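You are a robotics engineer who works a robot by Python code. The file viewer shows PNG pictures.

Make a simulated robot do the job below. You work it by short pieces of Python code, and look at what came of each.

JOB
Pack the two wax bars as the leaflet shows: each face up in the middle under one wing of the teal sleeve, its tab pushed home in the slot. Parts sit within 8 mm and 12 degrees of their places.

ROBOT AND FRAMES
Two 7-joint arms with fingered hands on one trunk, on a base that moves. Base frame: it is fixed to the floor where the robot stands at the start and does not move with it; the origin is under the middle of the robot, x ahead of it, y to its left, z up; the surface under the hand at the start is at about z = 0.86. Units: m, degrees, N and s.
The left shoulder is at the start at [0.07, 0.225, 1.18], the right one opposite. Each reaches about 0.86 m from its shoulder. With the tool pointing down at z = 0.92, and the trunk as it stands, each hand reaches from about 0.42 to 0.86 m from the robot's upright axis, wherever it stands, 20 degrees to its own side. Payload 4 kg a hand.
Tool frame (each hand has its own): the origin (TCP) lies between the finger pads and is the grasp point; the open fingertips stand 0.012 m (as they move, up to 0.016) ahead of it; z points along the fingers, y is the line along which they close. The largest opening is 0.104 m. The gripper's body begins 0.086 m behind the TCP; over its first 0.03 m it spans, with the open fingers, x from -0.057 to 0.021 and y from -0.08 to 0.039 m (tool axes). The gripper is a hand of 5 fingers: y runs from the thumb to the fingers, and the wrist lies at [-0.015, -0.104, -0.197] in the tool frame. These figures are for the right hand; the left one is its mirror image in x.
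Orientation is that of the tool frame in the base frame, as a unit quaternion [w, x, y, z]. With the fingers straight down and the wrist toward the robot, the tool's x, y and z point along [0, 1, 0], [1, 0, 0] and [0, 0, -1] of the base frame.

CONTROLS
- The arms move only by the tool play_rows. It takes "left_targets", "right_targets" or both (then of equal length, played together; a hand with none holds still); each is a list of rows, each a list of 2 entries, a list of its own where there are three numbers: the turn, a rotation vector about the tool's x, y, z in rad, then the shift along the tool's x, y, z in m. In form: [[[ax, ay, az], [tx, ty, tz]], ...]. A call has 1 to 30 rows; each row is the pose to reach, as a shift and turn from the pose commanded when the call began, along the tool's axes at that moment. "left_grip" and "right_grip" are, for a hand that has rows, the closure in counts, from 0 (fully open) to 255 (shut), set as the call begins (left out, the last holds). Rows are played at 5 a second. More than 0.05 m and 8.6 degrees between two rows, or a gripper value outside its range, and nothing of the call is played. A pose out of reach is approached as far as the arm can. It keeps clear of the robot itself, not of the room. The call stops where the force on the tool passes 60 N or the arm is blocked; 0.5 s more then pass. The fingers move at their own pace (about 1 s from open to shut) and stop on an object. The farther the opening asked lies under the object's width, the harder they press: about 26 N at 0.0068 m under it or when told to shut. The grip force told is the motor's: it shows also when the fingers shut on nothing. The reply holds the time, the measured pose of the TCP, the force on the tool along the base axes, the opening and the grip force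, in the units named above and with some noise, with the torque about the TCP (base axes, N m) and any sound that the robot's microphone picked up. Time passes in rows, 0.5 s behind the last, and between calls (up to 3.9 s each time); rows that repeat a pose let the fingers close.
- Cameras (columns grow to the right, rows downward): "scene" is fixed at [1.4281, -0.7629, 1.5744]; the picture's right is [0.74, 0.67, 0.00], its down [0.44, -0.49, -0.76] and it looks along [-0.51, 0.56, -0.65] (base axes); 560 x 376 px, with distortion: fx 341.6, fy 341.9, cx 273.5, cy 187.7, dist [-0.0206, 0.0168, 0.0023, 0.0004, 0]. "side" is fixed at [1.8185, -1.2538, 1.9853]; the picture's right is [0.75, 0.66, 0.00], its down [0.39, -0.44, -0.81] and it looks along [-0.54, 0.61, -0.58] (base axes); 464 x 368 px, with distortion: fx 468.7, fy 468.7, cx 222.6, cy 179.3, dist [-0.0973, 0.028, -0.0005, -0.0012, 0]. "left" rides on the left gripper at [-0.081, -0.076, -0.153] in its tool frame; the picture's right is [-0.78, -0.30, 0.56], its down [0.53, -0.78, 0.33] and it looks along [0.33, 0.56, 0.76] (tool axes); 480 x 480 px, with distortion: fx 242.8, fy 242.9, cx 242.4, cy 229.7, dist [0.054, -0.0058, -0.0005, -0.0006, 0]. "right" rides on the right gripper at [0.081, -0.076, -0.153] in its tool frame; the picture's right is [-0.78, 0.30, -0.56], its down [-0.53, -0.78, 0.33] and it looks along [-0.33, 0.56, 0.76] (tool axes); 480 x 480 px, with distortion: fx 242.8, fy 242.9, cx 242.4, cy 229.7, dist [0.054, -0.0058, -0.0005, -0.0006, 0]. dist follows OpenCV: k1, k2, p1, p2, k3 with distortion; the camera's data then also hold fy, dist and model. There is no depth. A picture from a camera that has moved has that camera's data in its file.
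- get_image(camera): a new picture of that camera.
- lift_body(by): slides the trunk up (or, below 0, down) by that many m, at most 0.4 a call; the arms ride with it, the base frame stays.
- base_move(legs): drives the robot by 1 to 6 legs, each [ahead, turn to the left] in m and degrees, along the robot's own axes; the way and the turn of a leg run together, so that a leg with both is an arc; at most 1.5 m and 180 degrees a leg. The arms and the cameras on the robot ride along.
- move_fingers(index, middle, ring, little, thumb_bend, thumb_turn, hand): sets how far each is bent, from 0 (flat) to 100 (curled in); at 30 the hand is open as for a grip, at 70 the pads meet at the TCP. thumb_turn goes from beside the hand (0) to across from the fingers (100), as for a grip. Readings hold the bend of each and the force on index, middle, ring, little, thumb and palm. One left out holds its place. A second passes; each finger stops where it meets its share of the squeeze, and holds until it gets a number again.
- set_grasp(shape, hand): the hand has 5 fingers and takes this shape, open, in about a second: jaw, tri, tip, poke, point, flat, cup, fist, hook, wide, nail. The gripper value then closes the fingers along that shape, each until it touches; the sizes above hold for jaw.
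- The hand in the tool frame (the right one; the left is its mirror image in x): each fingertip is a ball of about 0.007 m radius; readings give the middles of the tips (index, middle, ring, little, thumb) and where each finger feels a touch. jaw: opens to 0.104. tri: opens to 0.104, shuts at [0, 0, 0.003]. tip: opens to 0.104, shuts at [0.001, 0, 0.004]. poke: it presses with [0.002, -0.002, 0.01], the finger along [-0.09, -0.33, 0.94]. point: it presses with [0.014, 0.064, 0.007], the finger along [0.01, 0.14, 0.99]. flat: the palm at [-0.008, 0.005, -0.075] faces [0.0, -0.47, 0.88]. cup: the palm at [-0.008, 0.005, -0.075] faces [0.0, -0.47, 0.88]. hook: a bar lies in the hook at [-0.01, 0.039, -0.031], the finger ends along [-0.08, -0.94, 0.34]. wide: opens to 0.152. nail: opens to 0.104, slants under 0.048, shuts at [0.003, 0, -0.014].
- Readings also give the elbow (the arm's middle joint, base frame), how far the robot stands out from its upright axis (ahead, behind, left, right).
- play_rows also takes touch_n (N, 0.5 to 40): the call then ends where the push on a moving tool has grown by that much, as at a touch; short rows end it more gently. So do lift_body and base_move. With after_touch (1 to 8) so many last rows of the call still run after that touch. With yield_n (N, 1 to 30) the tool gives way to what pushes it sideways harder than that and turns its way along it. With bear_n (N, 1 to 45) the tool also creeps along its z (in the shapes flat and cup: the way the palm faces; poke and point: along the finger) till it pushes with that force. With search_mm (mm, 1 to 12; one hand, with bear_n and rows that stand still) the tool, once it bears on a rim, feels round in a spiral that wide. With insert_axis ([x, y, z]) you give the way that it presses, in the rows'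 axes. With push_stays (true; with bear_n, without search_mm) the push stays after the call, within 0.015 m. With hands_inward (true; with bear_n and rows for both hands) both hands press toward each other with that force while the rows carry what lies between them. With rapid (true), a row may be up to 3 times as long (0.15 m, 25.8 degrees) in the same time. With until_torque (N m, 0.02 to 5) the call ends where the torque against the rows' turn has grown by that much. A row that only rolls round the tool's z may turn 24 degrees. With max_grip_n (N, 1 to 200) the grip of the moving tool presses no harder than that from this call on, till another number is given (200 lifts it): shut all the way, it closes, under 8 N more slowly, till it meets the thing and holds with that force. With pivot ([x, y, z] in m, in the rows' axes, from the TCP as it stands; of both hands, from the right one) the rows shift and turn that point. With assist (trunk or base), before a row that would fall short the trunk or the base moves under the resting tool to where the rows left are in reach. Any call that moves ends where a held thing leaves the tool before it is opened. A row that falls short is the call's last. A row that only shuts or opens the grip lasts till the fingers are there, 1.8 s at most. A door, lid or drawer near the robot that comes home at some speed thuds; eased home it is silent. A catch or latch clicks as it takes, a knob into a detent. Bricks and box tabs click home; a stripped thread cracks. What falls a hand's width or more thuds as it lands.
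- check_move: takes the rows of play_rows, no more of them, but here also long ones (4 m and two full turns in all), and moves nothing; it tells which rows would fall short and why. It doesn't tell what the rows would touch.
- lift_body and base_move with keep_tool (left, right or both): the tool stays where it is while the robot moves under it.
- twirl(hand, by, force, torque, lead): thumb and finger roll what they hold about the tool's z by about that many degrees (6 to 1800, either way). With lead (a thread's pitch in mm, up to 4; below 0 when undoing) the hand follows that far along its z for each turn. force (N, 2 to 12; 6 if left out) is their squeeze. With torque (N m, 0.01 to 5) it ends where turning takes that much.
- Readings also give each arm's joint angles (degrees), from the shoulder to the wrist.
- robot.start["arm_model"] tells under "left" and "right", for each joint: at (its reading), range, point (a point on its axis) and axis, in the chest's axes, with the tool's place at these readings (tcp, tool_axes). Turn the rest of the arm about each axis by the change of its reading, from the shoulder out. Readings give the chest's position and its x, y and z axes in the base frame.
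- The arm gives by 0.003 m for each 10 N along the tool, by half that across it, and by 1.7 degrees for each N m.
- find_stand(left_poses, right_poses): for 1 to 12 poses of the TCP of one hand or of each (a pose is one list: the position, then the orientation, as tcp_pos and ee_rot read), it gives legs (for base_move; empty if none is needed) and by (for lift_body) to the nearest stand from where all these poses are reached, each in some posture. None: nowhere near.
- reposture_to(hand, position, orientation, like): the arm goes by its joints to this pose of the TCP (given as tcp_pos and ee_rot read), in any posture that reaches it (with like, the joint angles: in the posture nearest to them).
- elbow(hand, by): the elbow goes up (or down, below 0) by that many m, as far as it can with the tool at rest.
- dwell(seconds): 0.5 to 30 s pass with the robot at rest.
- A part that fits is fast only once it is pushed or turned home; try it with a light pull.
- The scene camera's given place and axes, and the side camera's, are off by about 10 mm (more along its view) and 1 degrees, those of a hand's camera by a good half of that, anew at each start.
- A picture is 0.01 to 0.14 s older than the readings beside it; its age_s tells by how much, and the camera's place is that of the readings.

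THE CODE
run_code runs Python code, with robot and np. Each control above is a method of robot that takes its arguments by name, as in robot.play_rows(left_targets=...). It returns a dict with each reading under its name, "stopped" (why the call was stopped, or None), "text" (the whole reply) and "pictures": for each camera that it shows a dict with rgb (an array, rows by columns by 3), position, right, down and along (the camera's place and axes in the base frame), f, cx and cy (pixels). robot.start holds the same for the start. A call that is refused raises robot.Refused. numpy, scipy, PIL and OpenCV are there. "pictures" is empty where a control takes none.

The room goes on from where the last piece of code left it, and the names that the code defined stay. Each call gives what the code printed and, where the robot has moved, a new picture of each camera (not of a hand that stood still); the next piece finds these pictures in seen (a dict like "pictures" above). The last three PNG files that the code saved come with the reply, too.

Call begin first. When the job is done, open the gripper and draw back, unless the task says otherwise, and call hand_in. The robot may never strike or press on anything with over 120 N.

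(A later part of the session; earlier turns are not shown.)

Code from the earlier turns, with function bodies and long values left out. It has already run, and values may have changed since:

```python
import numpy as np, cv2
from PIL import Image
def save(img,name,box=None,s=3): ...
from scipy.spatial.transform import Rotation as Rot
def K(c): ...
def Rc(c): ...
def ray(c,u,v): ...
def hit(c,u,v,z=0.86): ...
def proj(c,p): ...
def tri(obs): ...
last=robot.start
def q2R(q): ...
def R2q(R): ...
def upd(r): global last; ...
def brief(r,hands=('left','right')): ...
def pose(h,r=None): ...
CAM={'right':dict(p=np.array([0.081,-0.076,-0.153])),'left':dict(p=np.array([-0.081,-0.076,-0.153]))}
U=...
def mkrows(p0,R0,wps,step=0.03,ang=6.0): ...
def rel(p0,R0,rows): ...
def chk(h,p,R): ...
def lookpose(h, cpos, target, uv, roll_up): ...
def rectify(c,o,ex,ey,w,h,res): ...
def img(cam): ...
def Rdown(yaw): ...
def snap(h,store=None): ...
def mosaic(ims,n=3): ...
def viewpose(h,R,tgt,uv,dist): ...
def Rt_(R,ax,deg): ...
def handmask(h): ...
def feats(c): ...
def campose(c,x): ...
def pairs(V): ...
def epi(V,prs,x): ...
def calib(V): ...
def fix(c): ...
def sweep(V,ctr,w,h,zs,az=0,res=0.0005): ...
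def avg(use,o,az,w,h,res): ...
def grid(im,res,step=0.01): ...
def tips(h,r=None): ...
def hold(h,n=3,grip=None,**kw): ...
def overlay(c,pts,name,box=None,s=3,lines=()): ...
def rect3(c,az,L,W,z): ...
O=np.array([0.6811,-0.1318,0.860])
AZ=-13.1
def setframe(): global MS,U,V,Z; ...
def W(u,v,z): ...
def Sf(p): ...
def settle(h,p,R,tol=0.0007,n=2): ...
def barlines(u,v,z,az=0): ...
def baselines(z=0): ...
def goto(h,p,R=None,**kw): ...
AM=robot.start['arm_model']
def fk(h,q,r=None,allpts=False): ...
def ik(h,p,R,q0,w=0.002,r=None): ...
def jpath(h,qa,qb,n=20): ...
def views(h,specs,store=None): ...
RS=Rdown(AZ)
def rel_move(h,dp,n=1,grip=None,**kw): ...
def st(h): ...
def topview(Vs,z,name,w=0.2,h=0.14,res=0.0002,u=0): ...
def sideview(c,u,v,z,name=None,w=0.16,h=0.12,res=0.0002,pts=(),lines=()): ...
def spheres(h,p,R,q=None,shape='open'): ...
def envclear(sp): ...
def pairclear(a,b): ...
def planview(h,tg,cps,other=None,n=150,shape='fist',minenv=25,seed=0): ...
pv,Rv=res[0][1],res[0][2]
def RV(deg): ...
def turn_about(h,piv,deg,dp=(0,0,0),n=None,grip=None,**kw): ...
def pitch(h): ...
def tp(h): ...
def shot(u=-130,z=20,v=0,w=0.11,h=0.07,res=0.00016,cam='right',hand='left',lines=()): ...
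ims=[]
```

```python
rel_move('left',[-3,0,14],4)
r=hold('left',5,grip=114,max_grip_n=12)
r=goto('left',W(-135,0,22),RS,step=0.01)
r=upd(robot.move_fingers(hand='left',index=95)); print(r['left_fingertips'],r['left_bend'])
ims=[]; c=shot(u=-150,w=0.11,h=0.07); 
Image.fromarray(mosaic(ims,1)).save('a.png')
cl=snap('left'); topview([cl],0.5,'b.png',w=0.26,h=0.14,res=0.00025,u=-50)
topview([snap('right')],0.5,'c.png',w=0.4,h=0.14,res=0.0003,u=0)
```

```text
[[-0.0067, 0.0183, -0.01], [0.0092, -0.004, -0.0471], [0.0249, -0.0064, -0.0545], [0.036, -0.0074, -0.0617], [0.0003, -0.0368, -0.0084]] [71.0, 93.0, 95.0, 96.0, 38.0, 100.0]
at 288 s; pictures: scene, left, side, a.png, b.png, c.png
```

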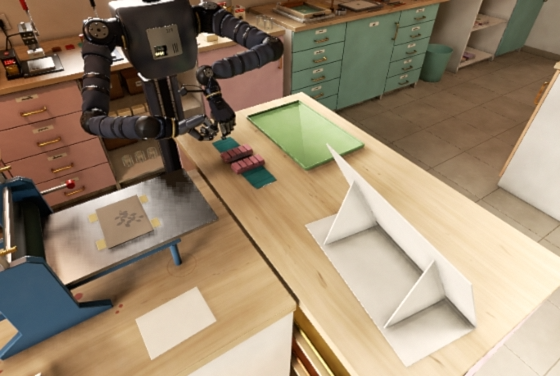

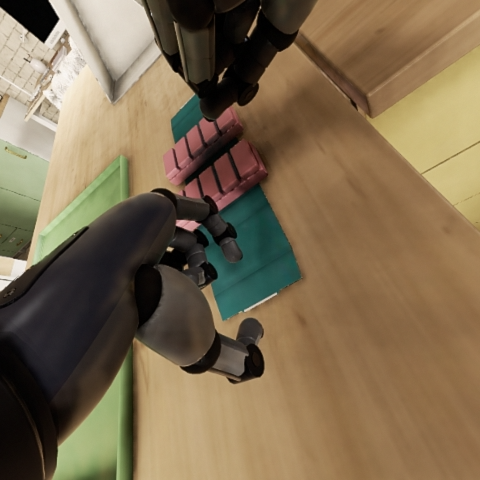

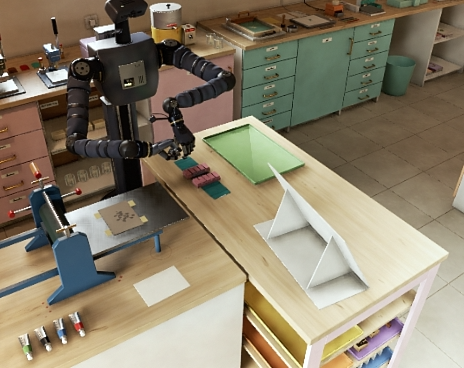

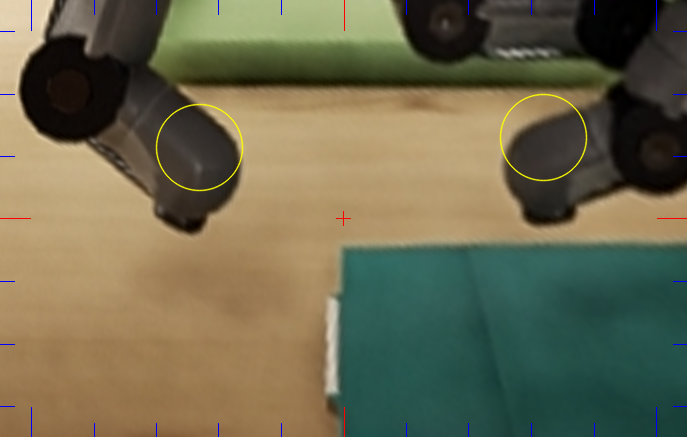

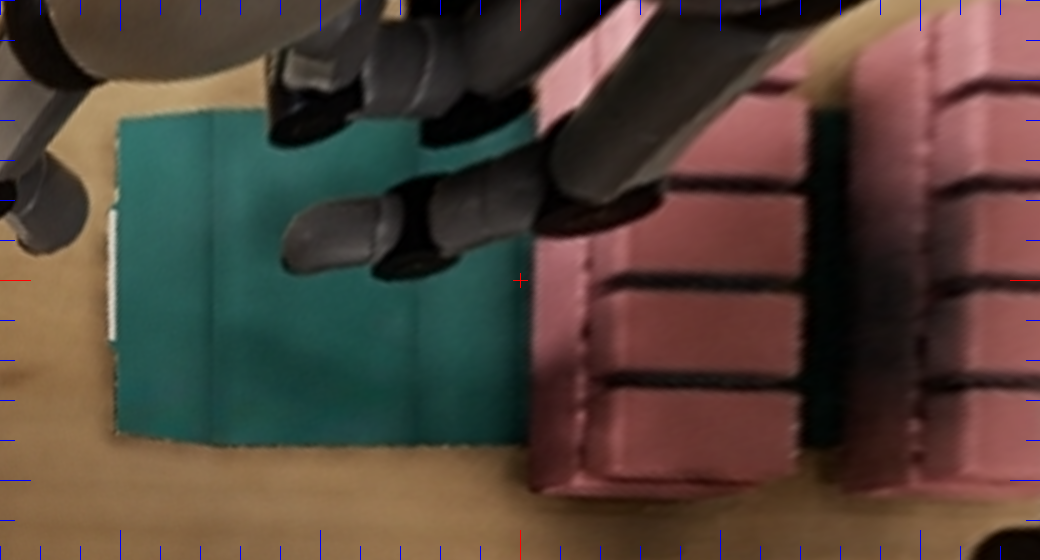

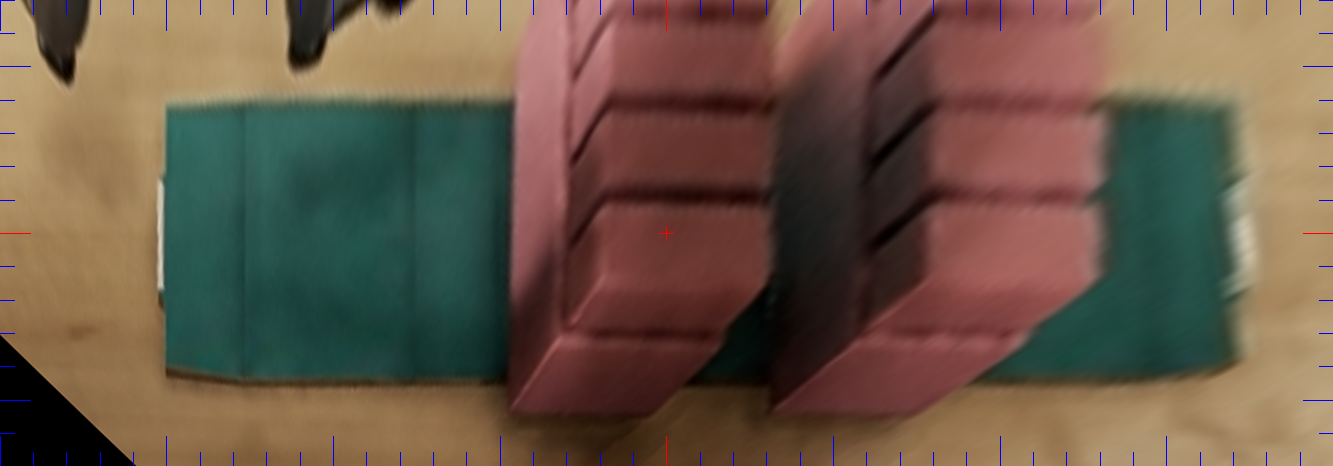

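```python
O=O+U*0.010
r=upd(robot.move_fingers(hand='left',index=100)); print(r['left_fingertips'],r['left_bend'],r['left_finger forces'])
if r['left_fingertips'][0][2]>-0.02:
    r=upd(robot.move_fingers(hand='left',index=100)); print(r['left_fingertips'],r['left_bend'],r['left_finger forces'])
ims=[]; c=shot(u=-150,w=0.11,h=0.07,z=35); tp('left')
Image.fromarray(mosaic(ims,1)).save('a.png')
```

```text
[[-0.0061, -0.0011, -0.0238], [0.0092, -0.004, -0.0471], [0.0249, -0.0064, -0.0545], [0.036, -0.0074, -0.0617], [0.0003, -0.0368, -0.0084]] [81.0, 93.0, 95.0, 96.0, 38.0, 100.0] [0.0, 0.0, 0.1, 0.1, 0.1, 0.0]
  tips [[-147.4, -6.6, 46.9], [-183.1, -0.1, 31.5]] pitch -0.0 touch None
at 289 s; pictures: scene, left, side, a.png
```

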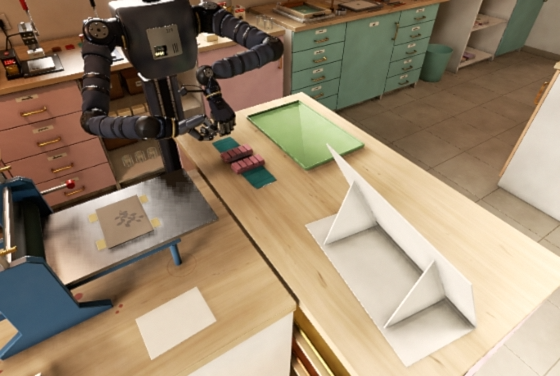

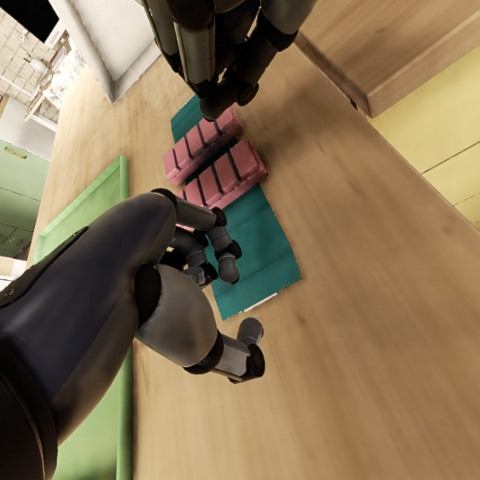

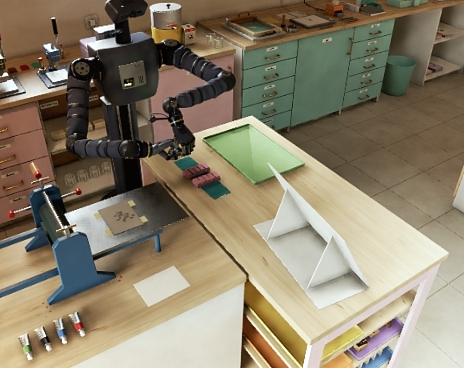

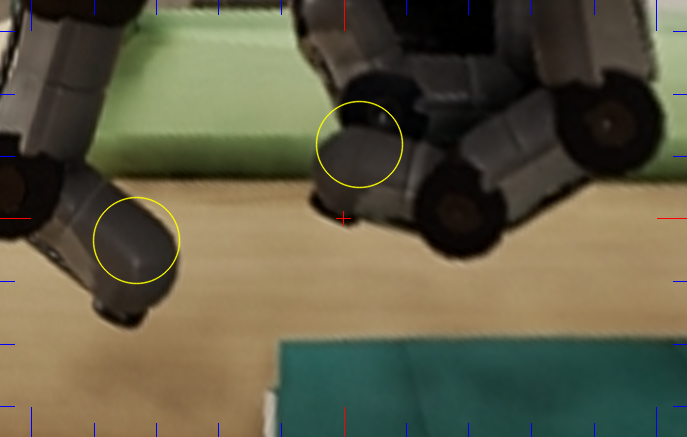

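```python
r=upd(robot.move_fingers(hand='left',index=100)); r=upd(robot.move_fingers(hand='left',index=100)); print(r['left_fingertips'],r['left_bend'])
ims=[]
r=goto('left',W(-134,0,6),RS,step=0.006)
r=goto('left',W(-134,0,-6),RS,step=0.0015,touch_n=1.5); st('left'); tp('left'); shot(u=-150,w=0.08,h=0.05,res=0.00012,z=15)
r=rel_move('left',[7,0,0],5,bear_n=1.5); st('left'); tp('left'); shot(u=-150,w=0.08,h=0.05,res=0.00012,z=15)
Image.fromarray(mosaic(ims,2)).save('a.png')
```

```text
[[-0.0035, -0.0126, -0.0494], [0.0092, -0.004, -0.0471], [0.0249, -0.0064, -0.0545], [0.036, -0.0074, -0.0617], [0.0003, -0.0368, -0.0084]] [95.0, 93.0, 95.0, 96.0, 38.0, 100.0]
STOPPED stopped in row 4 (left hand): the force on the tool changed by as much as was asked; the commanded pose now lies on the row's line, as far along as the tool got
left tcp [-133.2   -0.5    1.1] F [ 0.1 -0.5  0.2] ff [0.0, 0.0, 0.1, 0.1, 0.6, 0.0] w 0.0441 q [75.0, 24.4, -93.6, 107.0, 36.8, -82.9, 89.1]
  tips [[-138.4, -5.4, 58.9], [-170.0, -0.1, 9.5]] pitch -0.0 touch [None, None, None, None, [0.0042, -0.0344, 0.0013]]
left tcp [-126.1   -0.4    1.3] F [-0.8 -0.3  1.8] ff [0.1, 0.0, 0.0, 0.1, 2.6, 0.0] w 0.0442 q [75.0, 24.1, -93.3, 105.7, 37.1, -82.1, 88.1]
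  tips [[-131.4, -5.4, 59.1], [-162.9, 0.0, 9.7]] pitch -0.1 touch [None, None, None, None, [0.0039, -0.0347, -0.0001]]
at 295 s; pictures: scene, left, side, a.png
```

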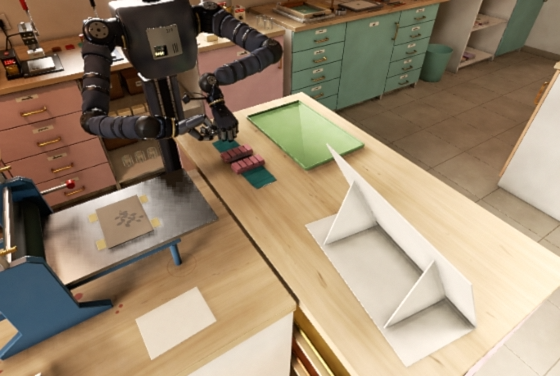

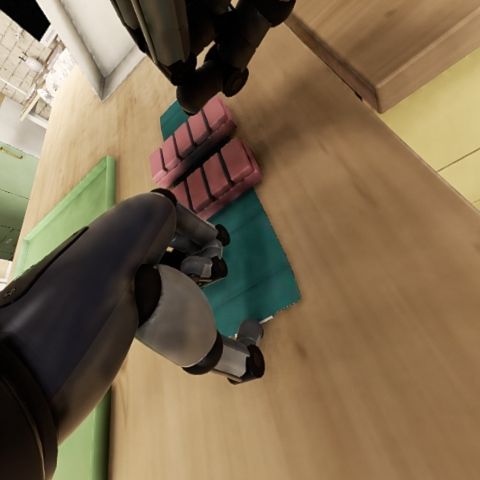

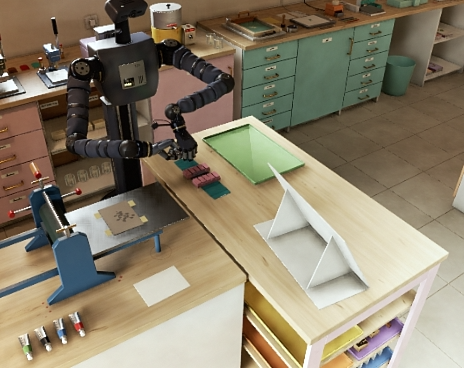

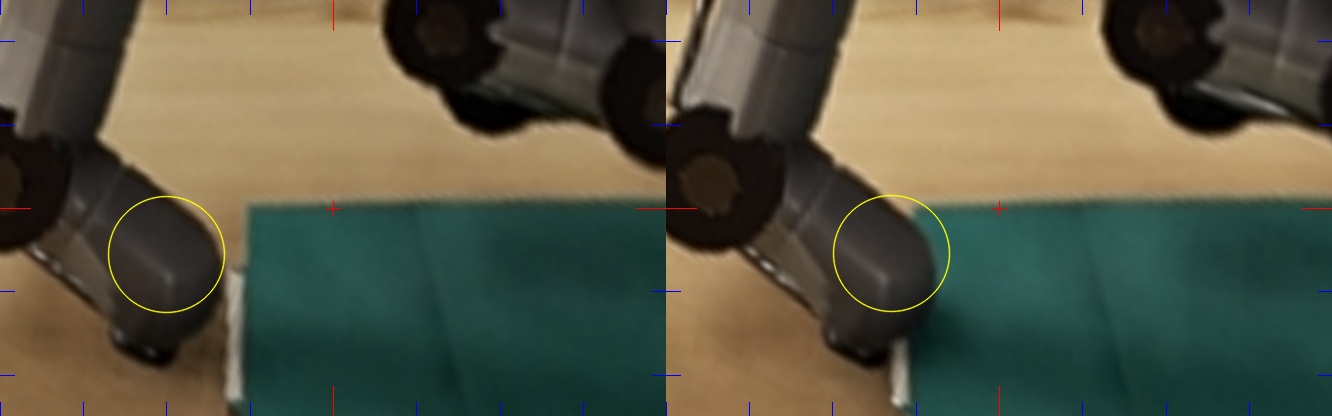

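```python
ims=[]
p0,R0=pose('left')
wp=[(2,0,0),(4,0,0),(6,0,1),(8,0,2.5),(10,0,4.5),(11.5,0,7)]
rows=[(p0+MS@np.array(w)/1000,R0) for w in wp]
r=upd(robot.play_rows(left_targets=rel(p0,R0,rows))); st('left'); tp('left'); shot(u=-140,w=0.1,h=0.06,res=0.00012,z=15)
Image.fromarray(mosaic(ims,1)).save('a.png')
```

```text
left tcp [-115.    -0.2    7.4] F [ 0.2 -0.8  0.7] ff [0.0, 0.0, 0.0, 0.0, 0.2, 0.1] w 0.0443 q [75.6, 24.0, -92.4, 104.0, 38.0, -81.4, 86.4]
  tips [[-120.2, -5.3, 65.2], [-151.8, 0.2, 15.8]] pitch 0.0 touch [None, None, None, None, [0.0039, -0.0351, 0.0006]]
at 297 s; pictures: scene, left, side, a.png
```

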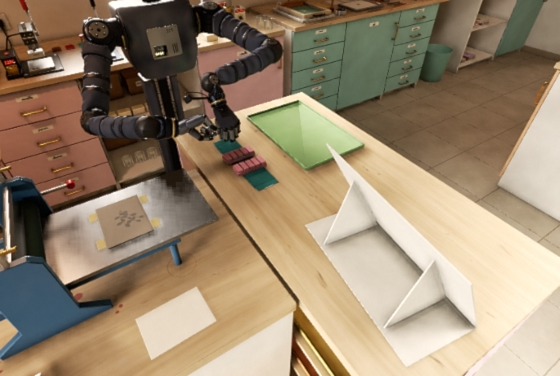

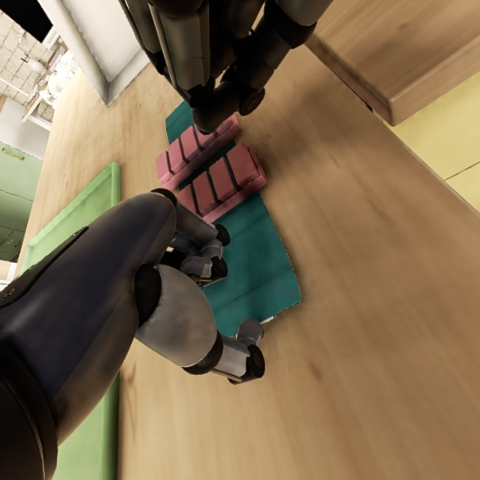

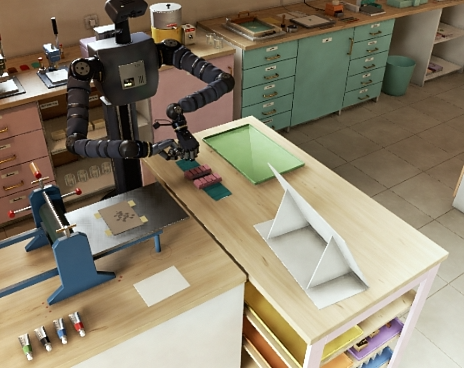

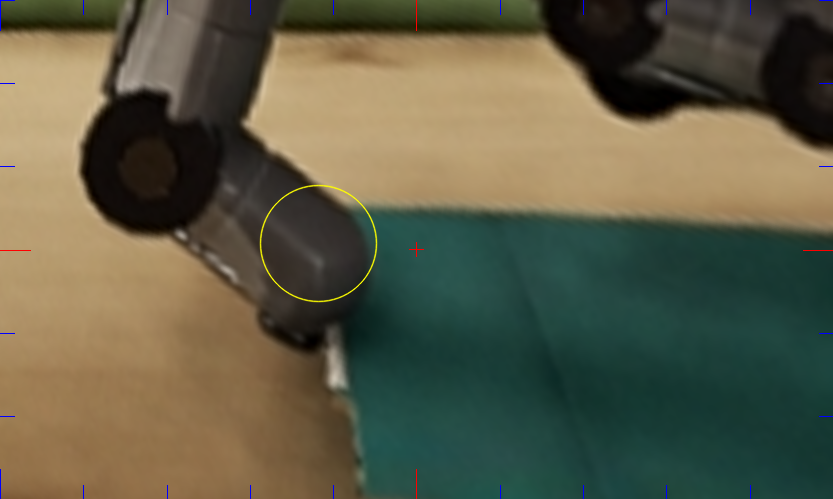

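```python
ims=[]
def path(h,wp,grip=None,**kw):
    p0,R0=pose(h); rows=[(p0+MS@np.array(w[:3],float)/1000,(RV(w[3]) if len(w)>3 else np.eye(3))@R0) for w in wp]
    a={h+'_targets':rel(p0,R0,rows)}
    if grip is not None: a[h+'_grip']=int(grip)
    r=upd(robot.play_rows(**a,**kw))
    if r['stopped']: print('STOPPED',r['stopped'][:90])
    return r
path('left',[(1.5,0,1.5),(3,0,4),(4.5,0,7),(6,0,10),(7.5,0,13),(9,0,16)]); st('left'); tp('left'); shot(u=-100,w=0.16,h=0.08,res=0.00014,z=15)
Image.fromarray(mosaic(ims,1)).save('a.png')
```

```text
left tcp [-105.8   -0.7   22.4] F [ 0.3 -0.1  0.5] ff [0.0, 0.1, 0.1, 0.0, 0.1, 0.0] w 0.0438 q [77.0, 23.6, -91.0, 102.6, 40.0, -81.7, 84.5]
  tips [[-111.0, -5.8, 80.2], [-142.6, -0.4, 30.8]] pitch 0.0 touch None
at 298 s; pictures: scene, left, side, a.png
```

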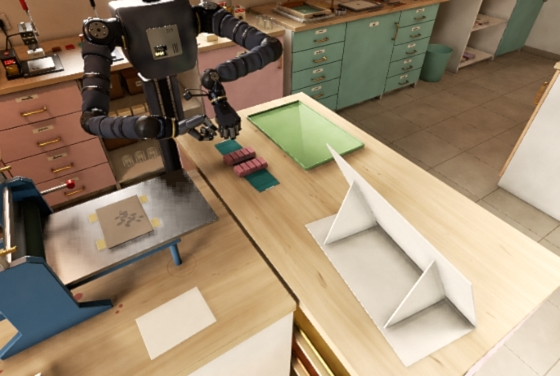

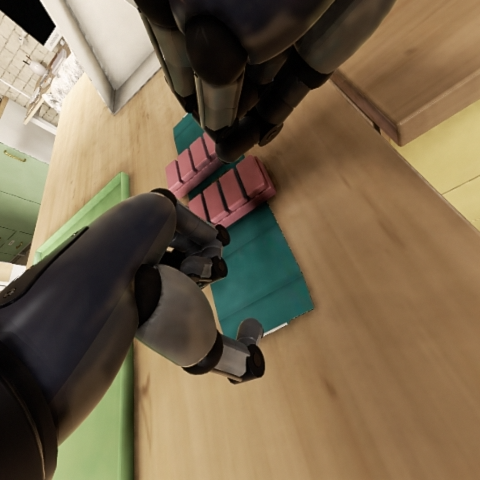

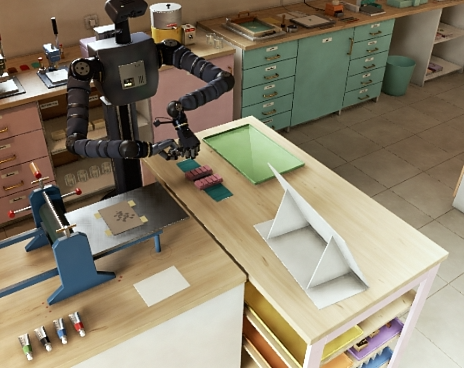

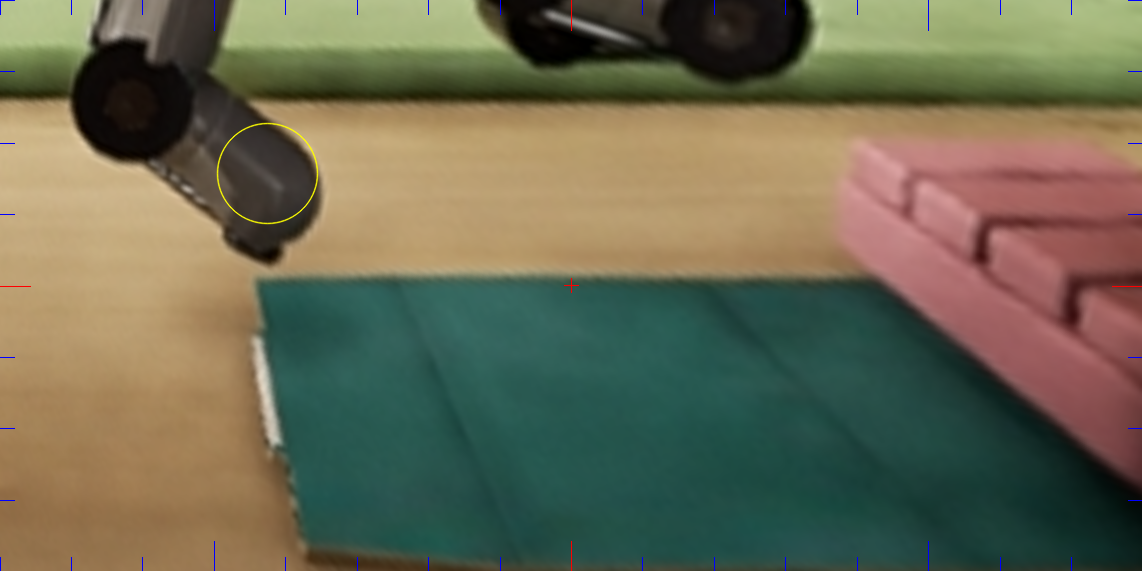

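```python
r=goto('left',W(-150,50,80),RS)
r=goto('right',pv+Z*0.05-V*0.03,Rv)
r=upd(robot.set_grasp(shape='poke',hand='right')); print(r['right_fingertips'],r['right_bend'])
cl=snap('left'); topview([cl],0.5,'a.png',w=0.4,h=0.14,res=0.0003,u=0)
POKE=np.array([0.002,-0.002,0.01]); PDIR=np.array([-0.09,-0.33,0.94]); PDIR/=np.linalg.norm(PDIR)
_sph=spheres
def spheres(h,p,R,q=None,shape='open'):
    if shape not in('poke','thumb'): return _sph(h,p,R,q,shape)
    s=1 if h=='right' else -1
    out=_sph(h,p,R,q,'fist'); out=np.delete(out,[7,8,9],0)
    L=[(-0.012,0.02,-0.04,0.018),(-0.035,0.02,-0.045,0.02),(-0.02,-0.002,-0.04,0.016)]
    if shape=='poke': L+=[(0.008,0.025,-0.05,0.014),(0.006,0.022,-0.025,0.011),(0.01,-0.03,-0.04,0.016)]
    else: L+=[(0.006,0.025,-0.04,0.014),(0.005,0,-0.04,0.014),(0,-0.052,-0.025,0.011),(0,-0.046,-0.045,0.011)]
    L=np.array(L); L[:,0]*=s; return np.vstack([out,np.c_[p+L[:,:3]@R.T,L[:,3]]])
def pokeR(h,el,az,roll):
    # finger direction: elevation below horizontal el, azimuth az from +u; roll about it (0: back of the hand up)
    d=MS@np.array([np.cos(np.radians(el))*np.cos(np.radians(az)),np.cos(np.radians(el))*np.sin(np.radians(az)),-np.sin(np.radians(el))])
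    pd=PDIR*np.array([1 if h=='right' else -1,1,1])
    fw=MS@np.array([np.cos(np.radians(az)),np.sin(np.radians(az)),0])+Z
    R0=Rot.align_vectors([d,fw],[pd,[0,1,0]],weights=[1000,1])[0].as_matrix()
    return Rot.from_rotvec(d*np.radians(roll)).as_matrix()@R0
def planpoke(h,tip,others,els,azs,rolls,look=None,minenv=8,top=6):
    q0=np.array(last[h+'_joint angles']); rg=np.array(AM[h]['range']); res=[]; s=np.array([1 if h=='right' else -1,1,1])
    for el in els:
      for az in azs:
        for ro in rolls:
            R=pokeR(h,el,az,ro); p=tip-R@(POKE*s)
            sp=spheres(h,p,R,None,'poke')
            if envclear(sp)<minenv or min(pairclear(sp,o) for o in others)<10: continue
            q,e,ea=ik(h,p,R,q0,w=0.02)
            if e>1 or ea>0.5 or q[1]>80: continue
            sp=spheres(h,p,R,q,'poke'); ec=envclear(sp); oc=min(pairclear(sp,o) for o in others); mg=np.minimum(q-rg[:,0],rg[:,1]-q).min()
            if ec<minenv or oc<10: continue
            cam=p+R@CAM[h]['p']; uv=None
            if look is not None:
                d=(R@CAM[h]['R']).T@(look-cam); uv=(d[:2]/d[2]*243+[242,230]).round()
            res.append((min(ec,25)+min(oc,35)+min(mg,20)+el*0.1,p,R,q,(el,az,ro),Sf(cam),ec,oc,mg,uv))
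    res.sort(key=lambda t:-t[0])
    for t in res[:top]: print(round(t[0]),t[4],'q',t[3].round(),'cam',t[5].round(),'env',round(t[6]),'oth',round(t[7]),'mg',round(t[8]),'uv',t[9])
    return res
oth=[]
for u,z in [(-134,1),(-110,15),(-90,22)]:
    pL=W(u,10,z); qL,_,_=ik('left',pL,RS,last['left_joint angles'],w=0.02); oth.append(spheres('left',pL,RS,qL,'thumb'))
res=planpoke('right',W(-105,-28,0),oth,(35,45,55,65),(60,75,90,105,120),(-40,-20,0,20,40,60,80),look=W(-150,0,10),top=10)
```

```text
[[0.002, 0.0039, 0.0042], [-0.0079, -0.004, -0.042], [-0.0244, -0.0073, -0.052], [-0.0394, -0.0087, -0.0567], [0.011, 0.0023, -0.0391]] [70.0, 90.0, 93.0, 92.0, 100.0, 94.0]
at 302 s; pictures: scene, right, left, side, a.png
```

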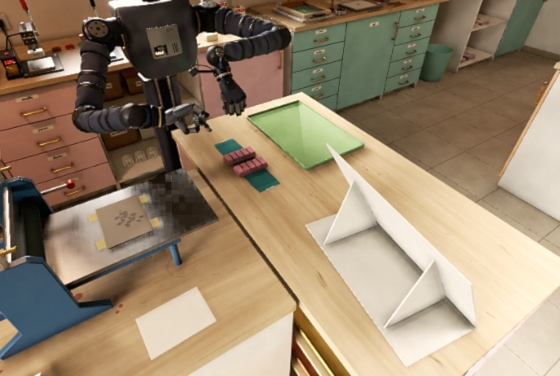

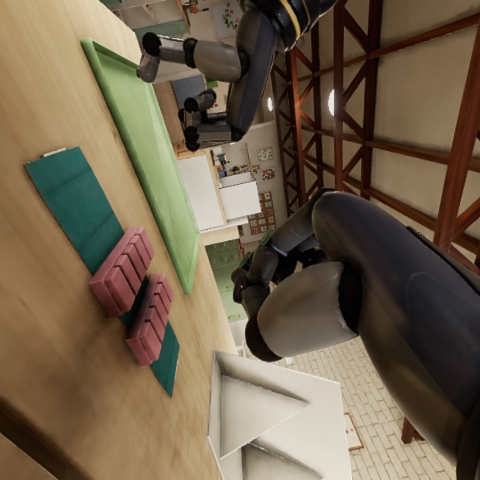

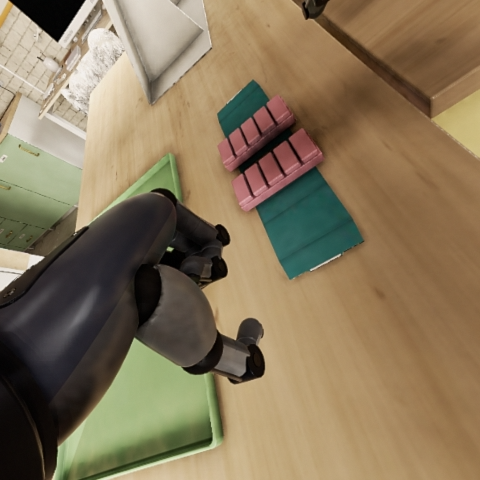

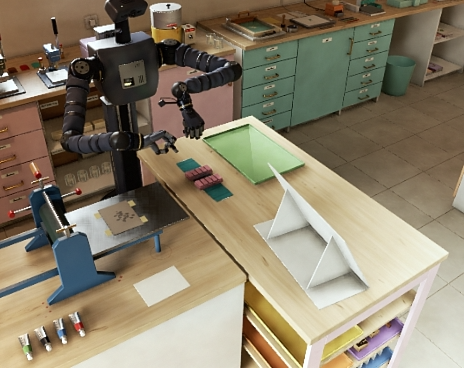

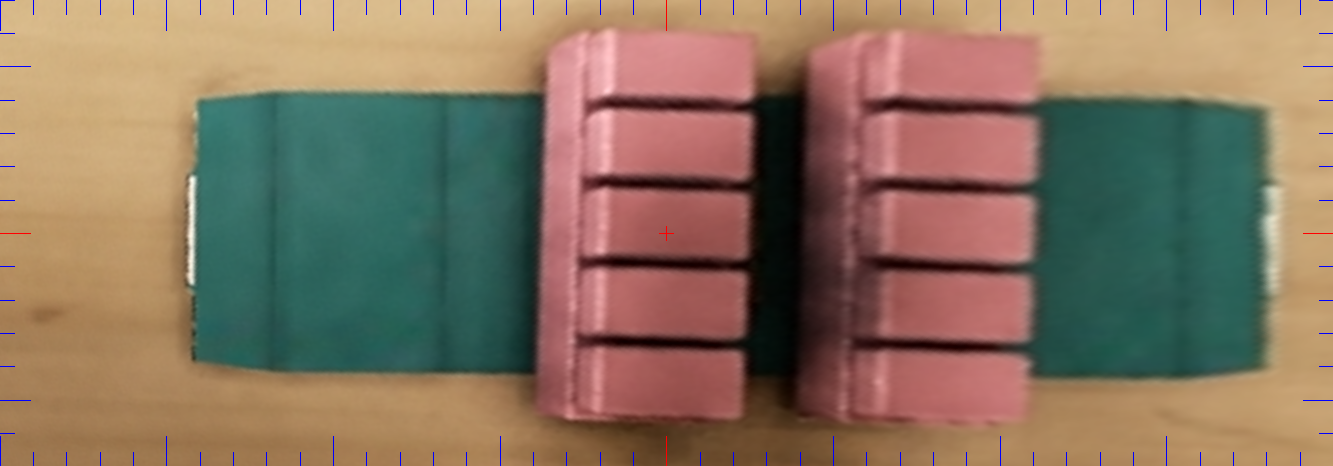

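```python
O=O+U*0.0188; O0=np.array([0.6811,-0.1318,0.860])
r=upd(robot.set_grasp(shape='point',hand='right')); print(r['right_fingertips'],r['right_bend'])
PT=np.array([0.014,0.064,0.0])
_sph2=spheres
def spheres(h,p,R,q=None,shape='open'):
    if shape!='point': return _sph2(h,p,R,q,shape)
    s=1 if h=='right' else -1
    out=_sph(h,p,R,q,'fist'); out=np.delete(out,[7,8,9],0)
    L=[(-0.012,0.02,-0.04,0.018),(-0.035,0.02,-0.045,0.02),(-0.02,-0.002,-0.04,0.016),(0.01,-0.03,-0.04,0.016),(0.013,0.06,-0.025,0.009),(0.012,0.055,-0.045,0.01),(0.01,0.047,-0.065,0.012),(0.008,0.038,-0.085,0.014)]
    L=np.array(L); L[:,0]*=s; return np.vstack([out,np.c_[p+L[:,:3]@R.T,L[:,3]]])
def pointR(yaw,lean,side=0):
    # lean>0: fingers swing toward tool +y (hand leans back over the wrist)
    return Rdown(AZ+yaw)@Rot.from_rotvec([-np.radians(lean),0,0]).as_matrix()@Rot.from_rotvec([0,np.radians(side),0]).as_matrix()
def evalpose(h,p,R,others,shape,q0=None):
    q0=last[h+'_joint angles'] if q0 is None else q0; rg=np.array(AM[h]['range'])
    q,e,ea=ik(h,p,R,q0,w=0.02); sp=spheres(h,p,R,q,shape)
    return q,round(e,1),round(ea,1),round(envclear(sp)),round(min(pairclear(sp,o) for o in others)) if others else 99,round(np.minimum(q-rg[:,0],rg[:,1]-q).min())
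oth=[]
for u,z in [(-134,1),(-110,15),(-90,22)]:
    pL=W(u-20,8,z); qL,_,_=ik('left',pL,RS,last['left_joint angles'],w=0.02); oth.append(spheres('left',pL,RS,qL,'thumb'))
for yaw in (60,75,90,105):
  for lean in (0,10,20,30):
    R=pointR(yaw,lean); p=W(-105-20,-18,8)-R@PT; e=evalpose('right',p,R,oth,'point'); print(yaw,lean,e[0].round(),e[1:])
```

```text
[[0.0139, 0.0625, 0.001], [-0.0088, -0.0082, -0.0511], [-0.0243, -0.0101, -0.058], [-0.0371, -0.0098, -0.0593], [0.0178, 0.0334, -0.0267]] [26.0, 96.0, 97.0, 96.0, 100.0, 59.0]
60 0 [ 40.  23. -38.  99.  55. -79. -16.] (np.float64(0.0), np.float64(0.0), 24, -24, 36)
60 10 [ 32.  24. -32. 101.  57. -70. -23.] (np.float64(0.0), np.float64(0.0), 15, 6, 43)
60 20 [ 24.  24. -28. 101.  62. -60. -32.] (np.float64(0.0), np.float64(0.0), -3, 10, 43)
60 30 [ 20.  26. -28.  98.  73. -48. -44.] (np.float64(0.0), np.float64(0.0), -20, 14, 46)
75 0 [ 49.  25. -46.  88.  71. -76. -33.] (np.float64(0.0), np.float64(0.0), 24, 1, 39)
75 10 [ 43.  28. -43.  89.  77. -67. -41.] (np.float64(0.0), np.float64(0.0), 15, 7, 48)
75 20 [ 38.  30. -41.  87.  87. -59. -51.] (np.float64(0.0), np.float64(0.0), -14, 11, 53)
75 30 [ 34.  29. -39.  84.  98. -54. -64.] (np.float64(0.0), np.float64(0.0), -20, 15, 52)
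90 0 [ 56.  22. -51.  75.  82. -79. -53.] (np.float64(0.0), np.float64(0.0), 5, 3, 36)
90 10 [ 52.  24. -48.  74.  90. -74. -61.] (np.float64(0.0), np.float64(0.0), -3, 7, 41)
90 20 [ 47.  24. -44.  70.  98. -72. -70.] (np.float64(0.0), np.float64(0.0), -14, 11, 43)
90 30 [ 43.  22. -40.  65. 106. -72. -80.] (np.float64(0.0), np.float64(0.0), -37, 16, 43)
105 0 [ 62.  16. -54.  60.  88. -86. -72.] (np.float64(0.0), np.float64(0.0), 5, 3, 29)
105 10 [ 59.  16. -50.  55.  95. -86. -80.] (np.float64(0.0), np.float64(0.0), -3, 7, 29)
105 20 [ 57.  14. -45.  48. 101. -87. -88.] (np.float64(0.0), np.float64(0.0), -13, 11, 28)
105 30 [ 56.  11. -41.  37. 105. -90. -97.] (np.float64(0.0), np.float64(0.0), -37, 16, 25)
at 303 s; pictures: scene, side
```

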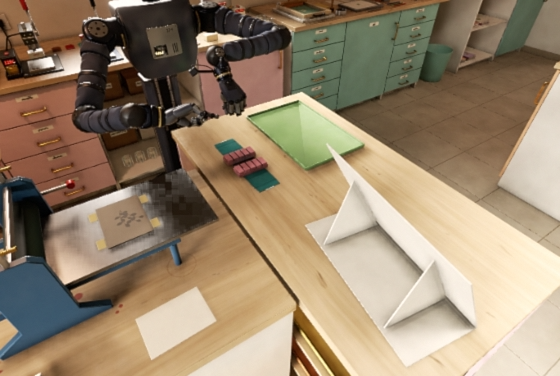

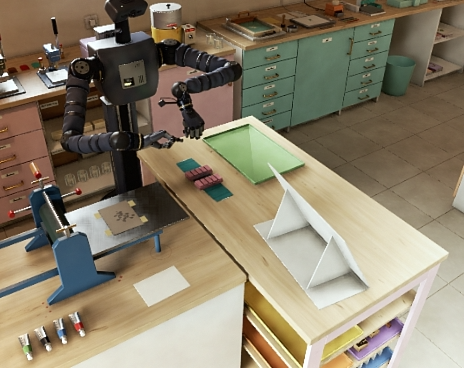

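```python
r=goto('left',W(-170,130,90),RS)
Rh=pointR(75,12); PT=np.array([0.0139,0.0625,0.001])
def tipgoto(h,s,R,off,**kw): return goto(h,W(*s)-R@off,R,**kw)
print(chk('right',W(-105,0,60)-Rh@PT,Rh)[:150])
tipgoto('right',(-108,0,70),Rh,PT,via=[(W(-108,-30,110)-Rh@PT,Rh)])
tipgoto('right',(-108,0,18),Rh,PT,step=0.01)
tipgoto('right',(-108,0,2),Rh,PT,step=0.002,touch_n=2); st('right'); tp('right'); print(Sf(last['right_elbow']))
```

```text
every row is in reach
right fingertips at the last pose, as now bent (base frame): [[0.606, -0.116, 0.92], [0.589, -0.198, 0.962], [0.601, -0.208, 0.9
STOPPED stopped in row 7 (right hand): the force on the tool changed by as much as was asked; the commanded pose now lies on the row's line, as far along as the tool got
right tcp [-110.9  -63.7   -5.7] F [ 0.5 -1.   1.7] ff [2.0, 0.0, 0.0, 0.0, 0.0, 0.0] w 0.0 q [47.9, 27.5, -49.9, 83.9, 82.5, -61.1, -42.1]
  tips [[-108.5, -0.4, 7.4], [-122.5, -35.3, 27.4]] pitch -3.2 touch [[0.0142, 0.0621, 0.0051], None, None, None, None]
[-384.0254 -383.4923  120.4   ]
at 311 s; pictures: scene, right, left, side
```

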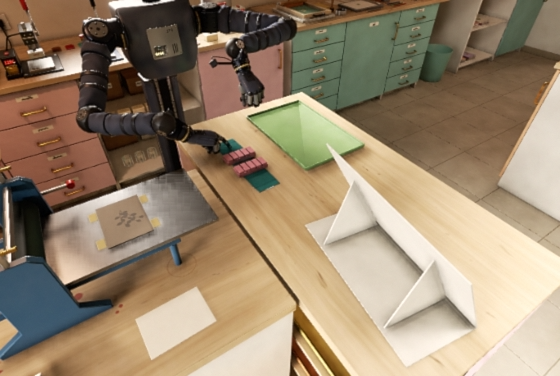

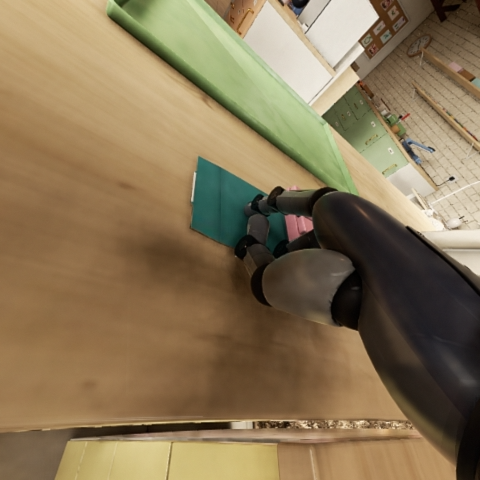

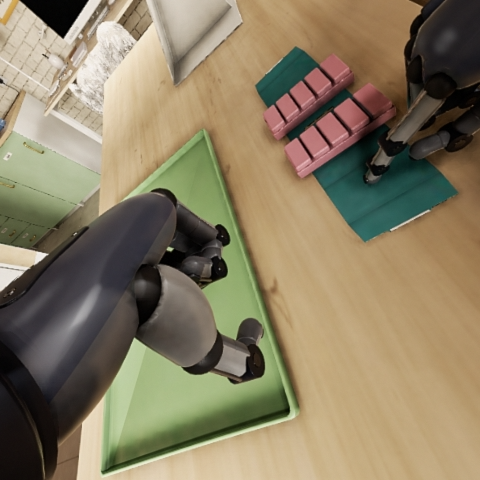

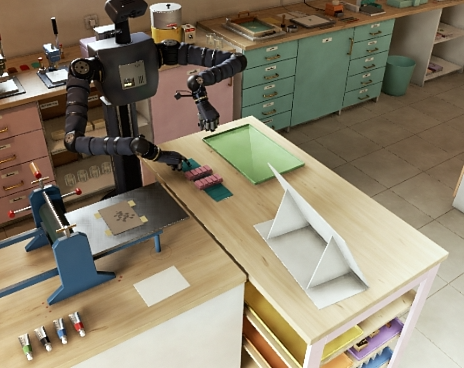

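```python
r=hold('right',4,bear_n=4); st('right')
r=rel_move('right',[-30,0,0],15,bear_n=4); st('right'); tp('right')
O=O-U*0.029
cl=snap('left'); topview([cl],0.5,'a.png',w=0.4,h=0.14,res=0.0003,u=0)
```

```text
right tcp [-110.4  -62.6   -6.8] F [-0.2  0.3  2.3] ff [2.3, 0.0, 0.1, 0.0, 0.1, 0.0] w 0.0 q [47.9, 27.4, -49.9, 83.7, 82.5, -61.0, -42.3]
right tcp [-137.4  -60.7   -6.7] F [ 2.7 -0.8  5.7] ff [5.5, 0.1, 0.0, 0.1, 0.1, 0.1] w 0.0 q [44.8, 30.2, -49.9, 91.2, 80.4, -59.6, -37.8]
  tips [[-134.8, 1.1, 6.4], [-148.9, -32.6, 26.6]] pitch -3.4 touch [[0.0147, 0.0608, 0.0055], None, None, None, None]
at 316 s; pictures: scene, right, side, a.png
```

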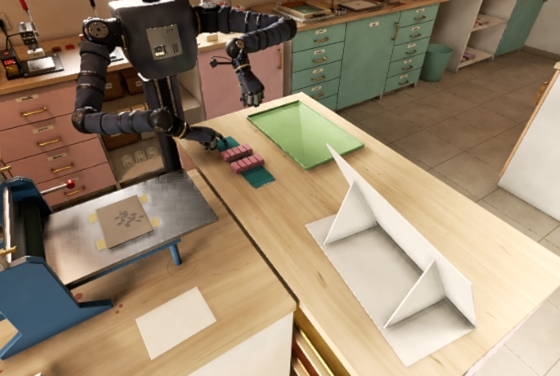

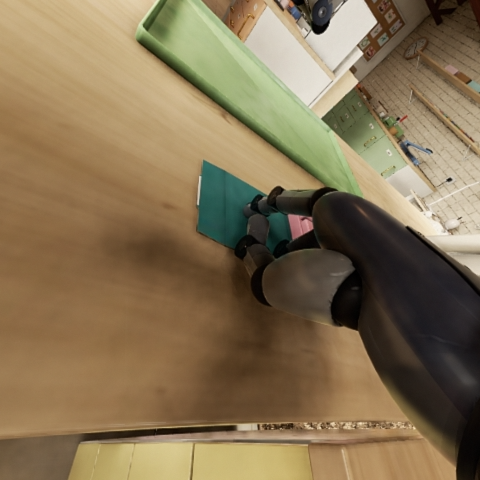

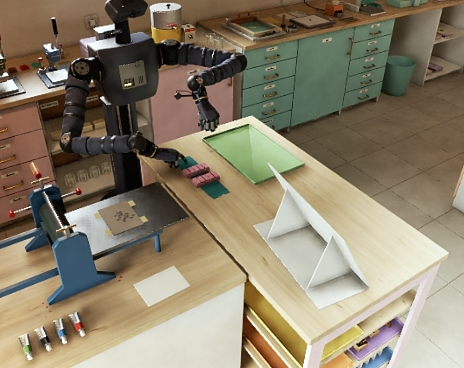

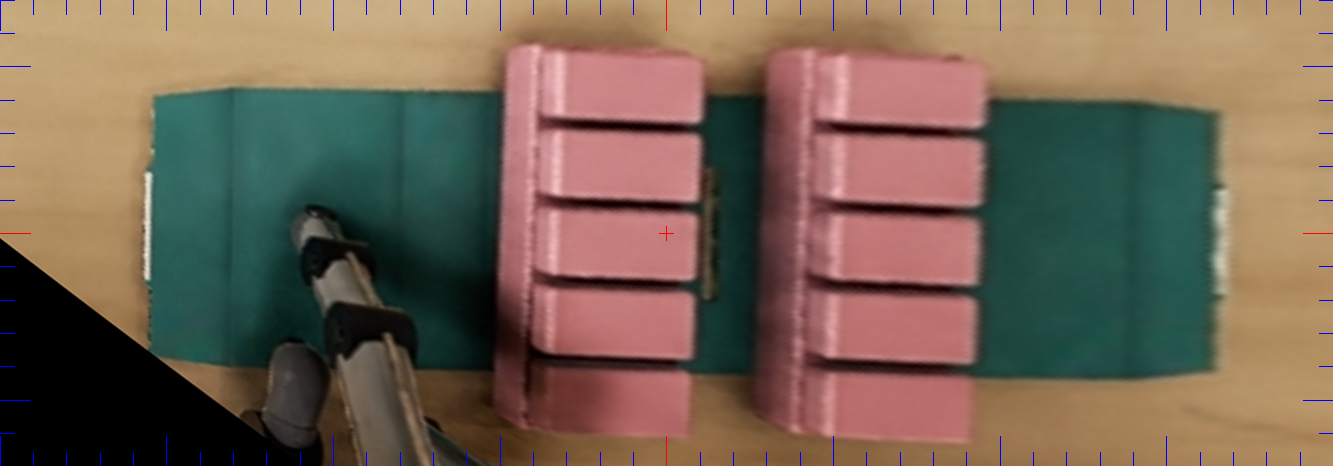

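```python
O=O+U*0.0053-V*0.0003; AZ=-13.9; setframe(); RS=Rdown(AZ)
rel_move('right',[0,0,10],3)
Rh=pointR(75,12)
tipgoto('right',(-104,-25,16),Rh,PT,step=0.01)
tipgoto('right',(-104,-25,2),Rh,PT,step=0.002,touch_n=2)
r=hold('right',8,bear_n=10,push_stays=True); st('right'); tp('right')
print(chk('left',W(-135,7,2),RS)[:400]); 
```

```text
STOPPED stopped in row 8 (right hand): the force on the tool changed by as much as was asked; the commanded pose now lies on the row's line, as far along as the tool got
right tcp [-106.4  -86.3   -7.9] F [-2.1 -3.3  9.7] ff [9.3, 0.0, 0.0, 0.0, 0.0, 0.0] w 0.0002 q [44.2, 32.3, -48.1, 90.0, 82.8, -60.0, -41.1]
  tips [[-104.0, -23.9, 6.4], [-118.0, -58.4, 25.5]] pitch -3.5 touch [[0.0132, 0.0613, 0.004], None, None, None, None]
every row is in reach
left fingertips at the last pose, as now bent (base frame): [[0.552, -0.097, 0.92], [0.556, -0.084, 0.909], [0.557, -0.068, 0.917], [0.559, -0.057, 0.924], [0.522, -0.085, 0.87]]
at 322 s; pictures: scene, right, side
```

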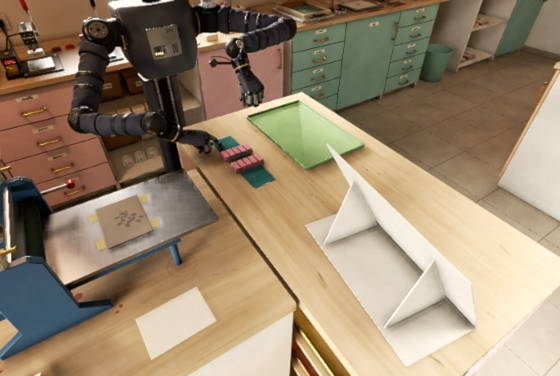

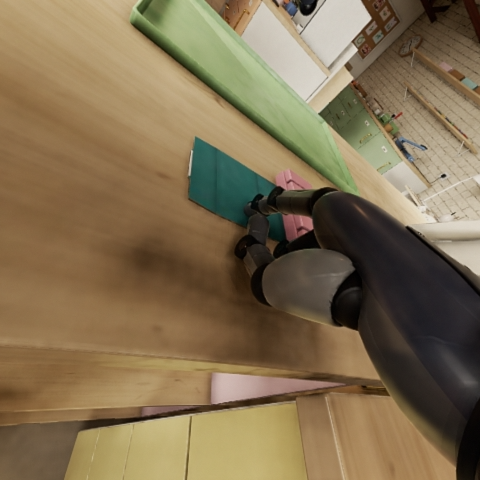

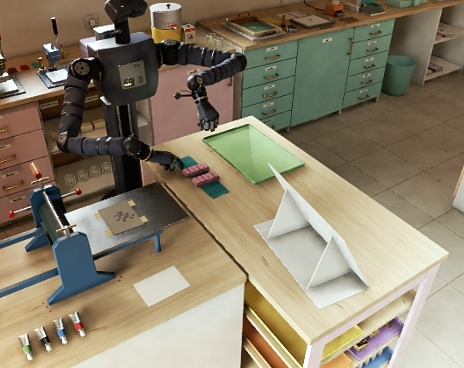

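```python
r=goto('left',W(-136,8,14),RS,via=[(W(-150,60,60),RS),(W(-140,20,35),RS)],step=0.015); st('left'); st('right')
r=goto('left',W(-135,7,-6),RS,step=0.0015,touch_n=1.5); st('left'); tp('left')
ims=[]; shot(u=-140,w=0.1,h=0.07,res=0.00015,z=15,v=7)
r=rel_move('left',[8.5,0,0],7,bear_n=1.5); st('left'); tp('left'); st('right'); shot(u=-140,w=0.1,h=0.07,res=0.00015,z=15,v=7)
Image.fromarray(mosaic(ims,2)).save('a.png')
```

```text
left tcp [-135.2    8.4   13.9] F [-0.5 -0.3 -0.7] ff [0.0, 0.0, 0.0, 0.1, 0.0, 0.0] w 0.0438 q [74.5, 26.5, -91.3, 110.0, 37.0, -84.5, 87.5]
right tcp [-105.3  -86.2   -8.5] F [-1.5 -1.7  9.5] ff [9.2, 0.1, 0.0, 0.0, 0.0, 0.0] w 0.0002 q [44.0, 32.2, -48.1, 89.8, 82.8, -59.9, -41.4]
STOPPED stopped in row 12 (left hand): the force on the tool changed by as much as was asked; the commanded pose now lies on the row's line, as far along as the tool got
left tcp [-134.4    8.2    0.5] F [0.4 1.2 1.3] ff [0.0, 0.0, 0.1, 0.0, 0.9, 0.1] w 0.0439 q [73.7, 26.7, -92.7, 109.2, 35.9, -82.4, 87.9]
  tips [[-139.6, 3.6, 58.3], [-170.8, 9.1, 8.4]] pitch 0.1 touch [None, None, None, None, [0.0049, -0.0343, 0.0013]]
left tcp [-127.2    7.5    0.1] F [-2.6  1.1  1.2] ff [0.1, 0.0, 0.1, 0.0, 3.1, 0.1] w 0.0445 q [73.9, 26.3, -92.4, 107.4, 36.5, -81.5, 86.7]
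  tips [[-132.3, 2.8, 57.9], [-164.9, 9.0, 8.8]] pitch 0.1 touch [None, None, None, None, [0.0041, -0.0346, -0.0005]]
right tcp [-105.2  -85.6   -8.1] F [ 0.7 -1.3  9.4] ff [9.4, 0.0, 0.0, 0.0, 0.0, 0.1] w 0.0002 q [44.0, 32.1, -48.1, 89.8, 82.7, -59.8, -41.3]
at 330 s; pictures: scene, left, side, a.png
```

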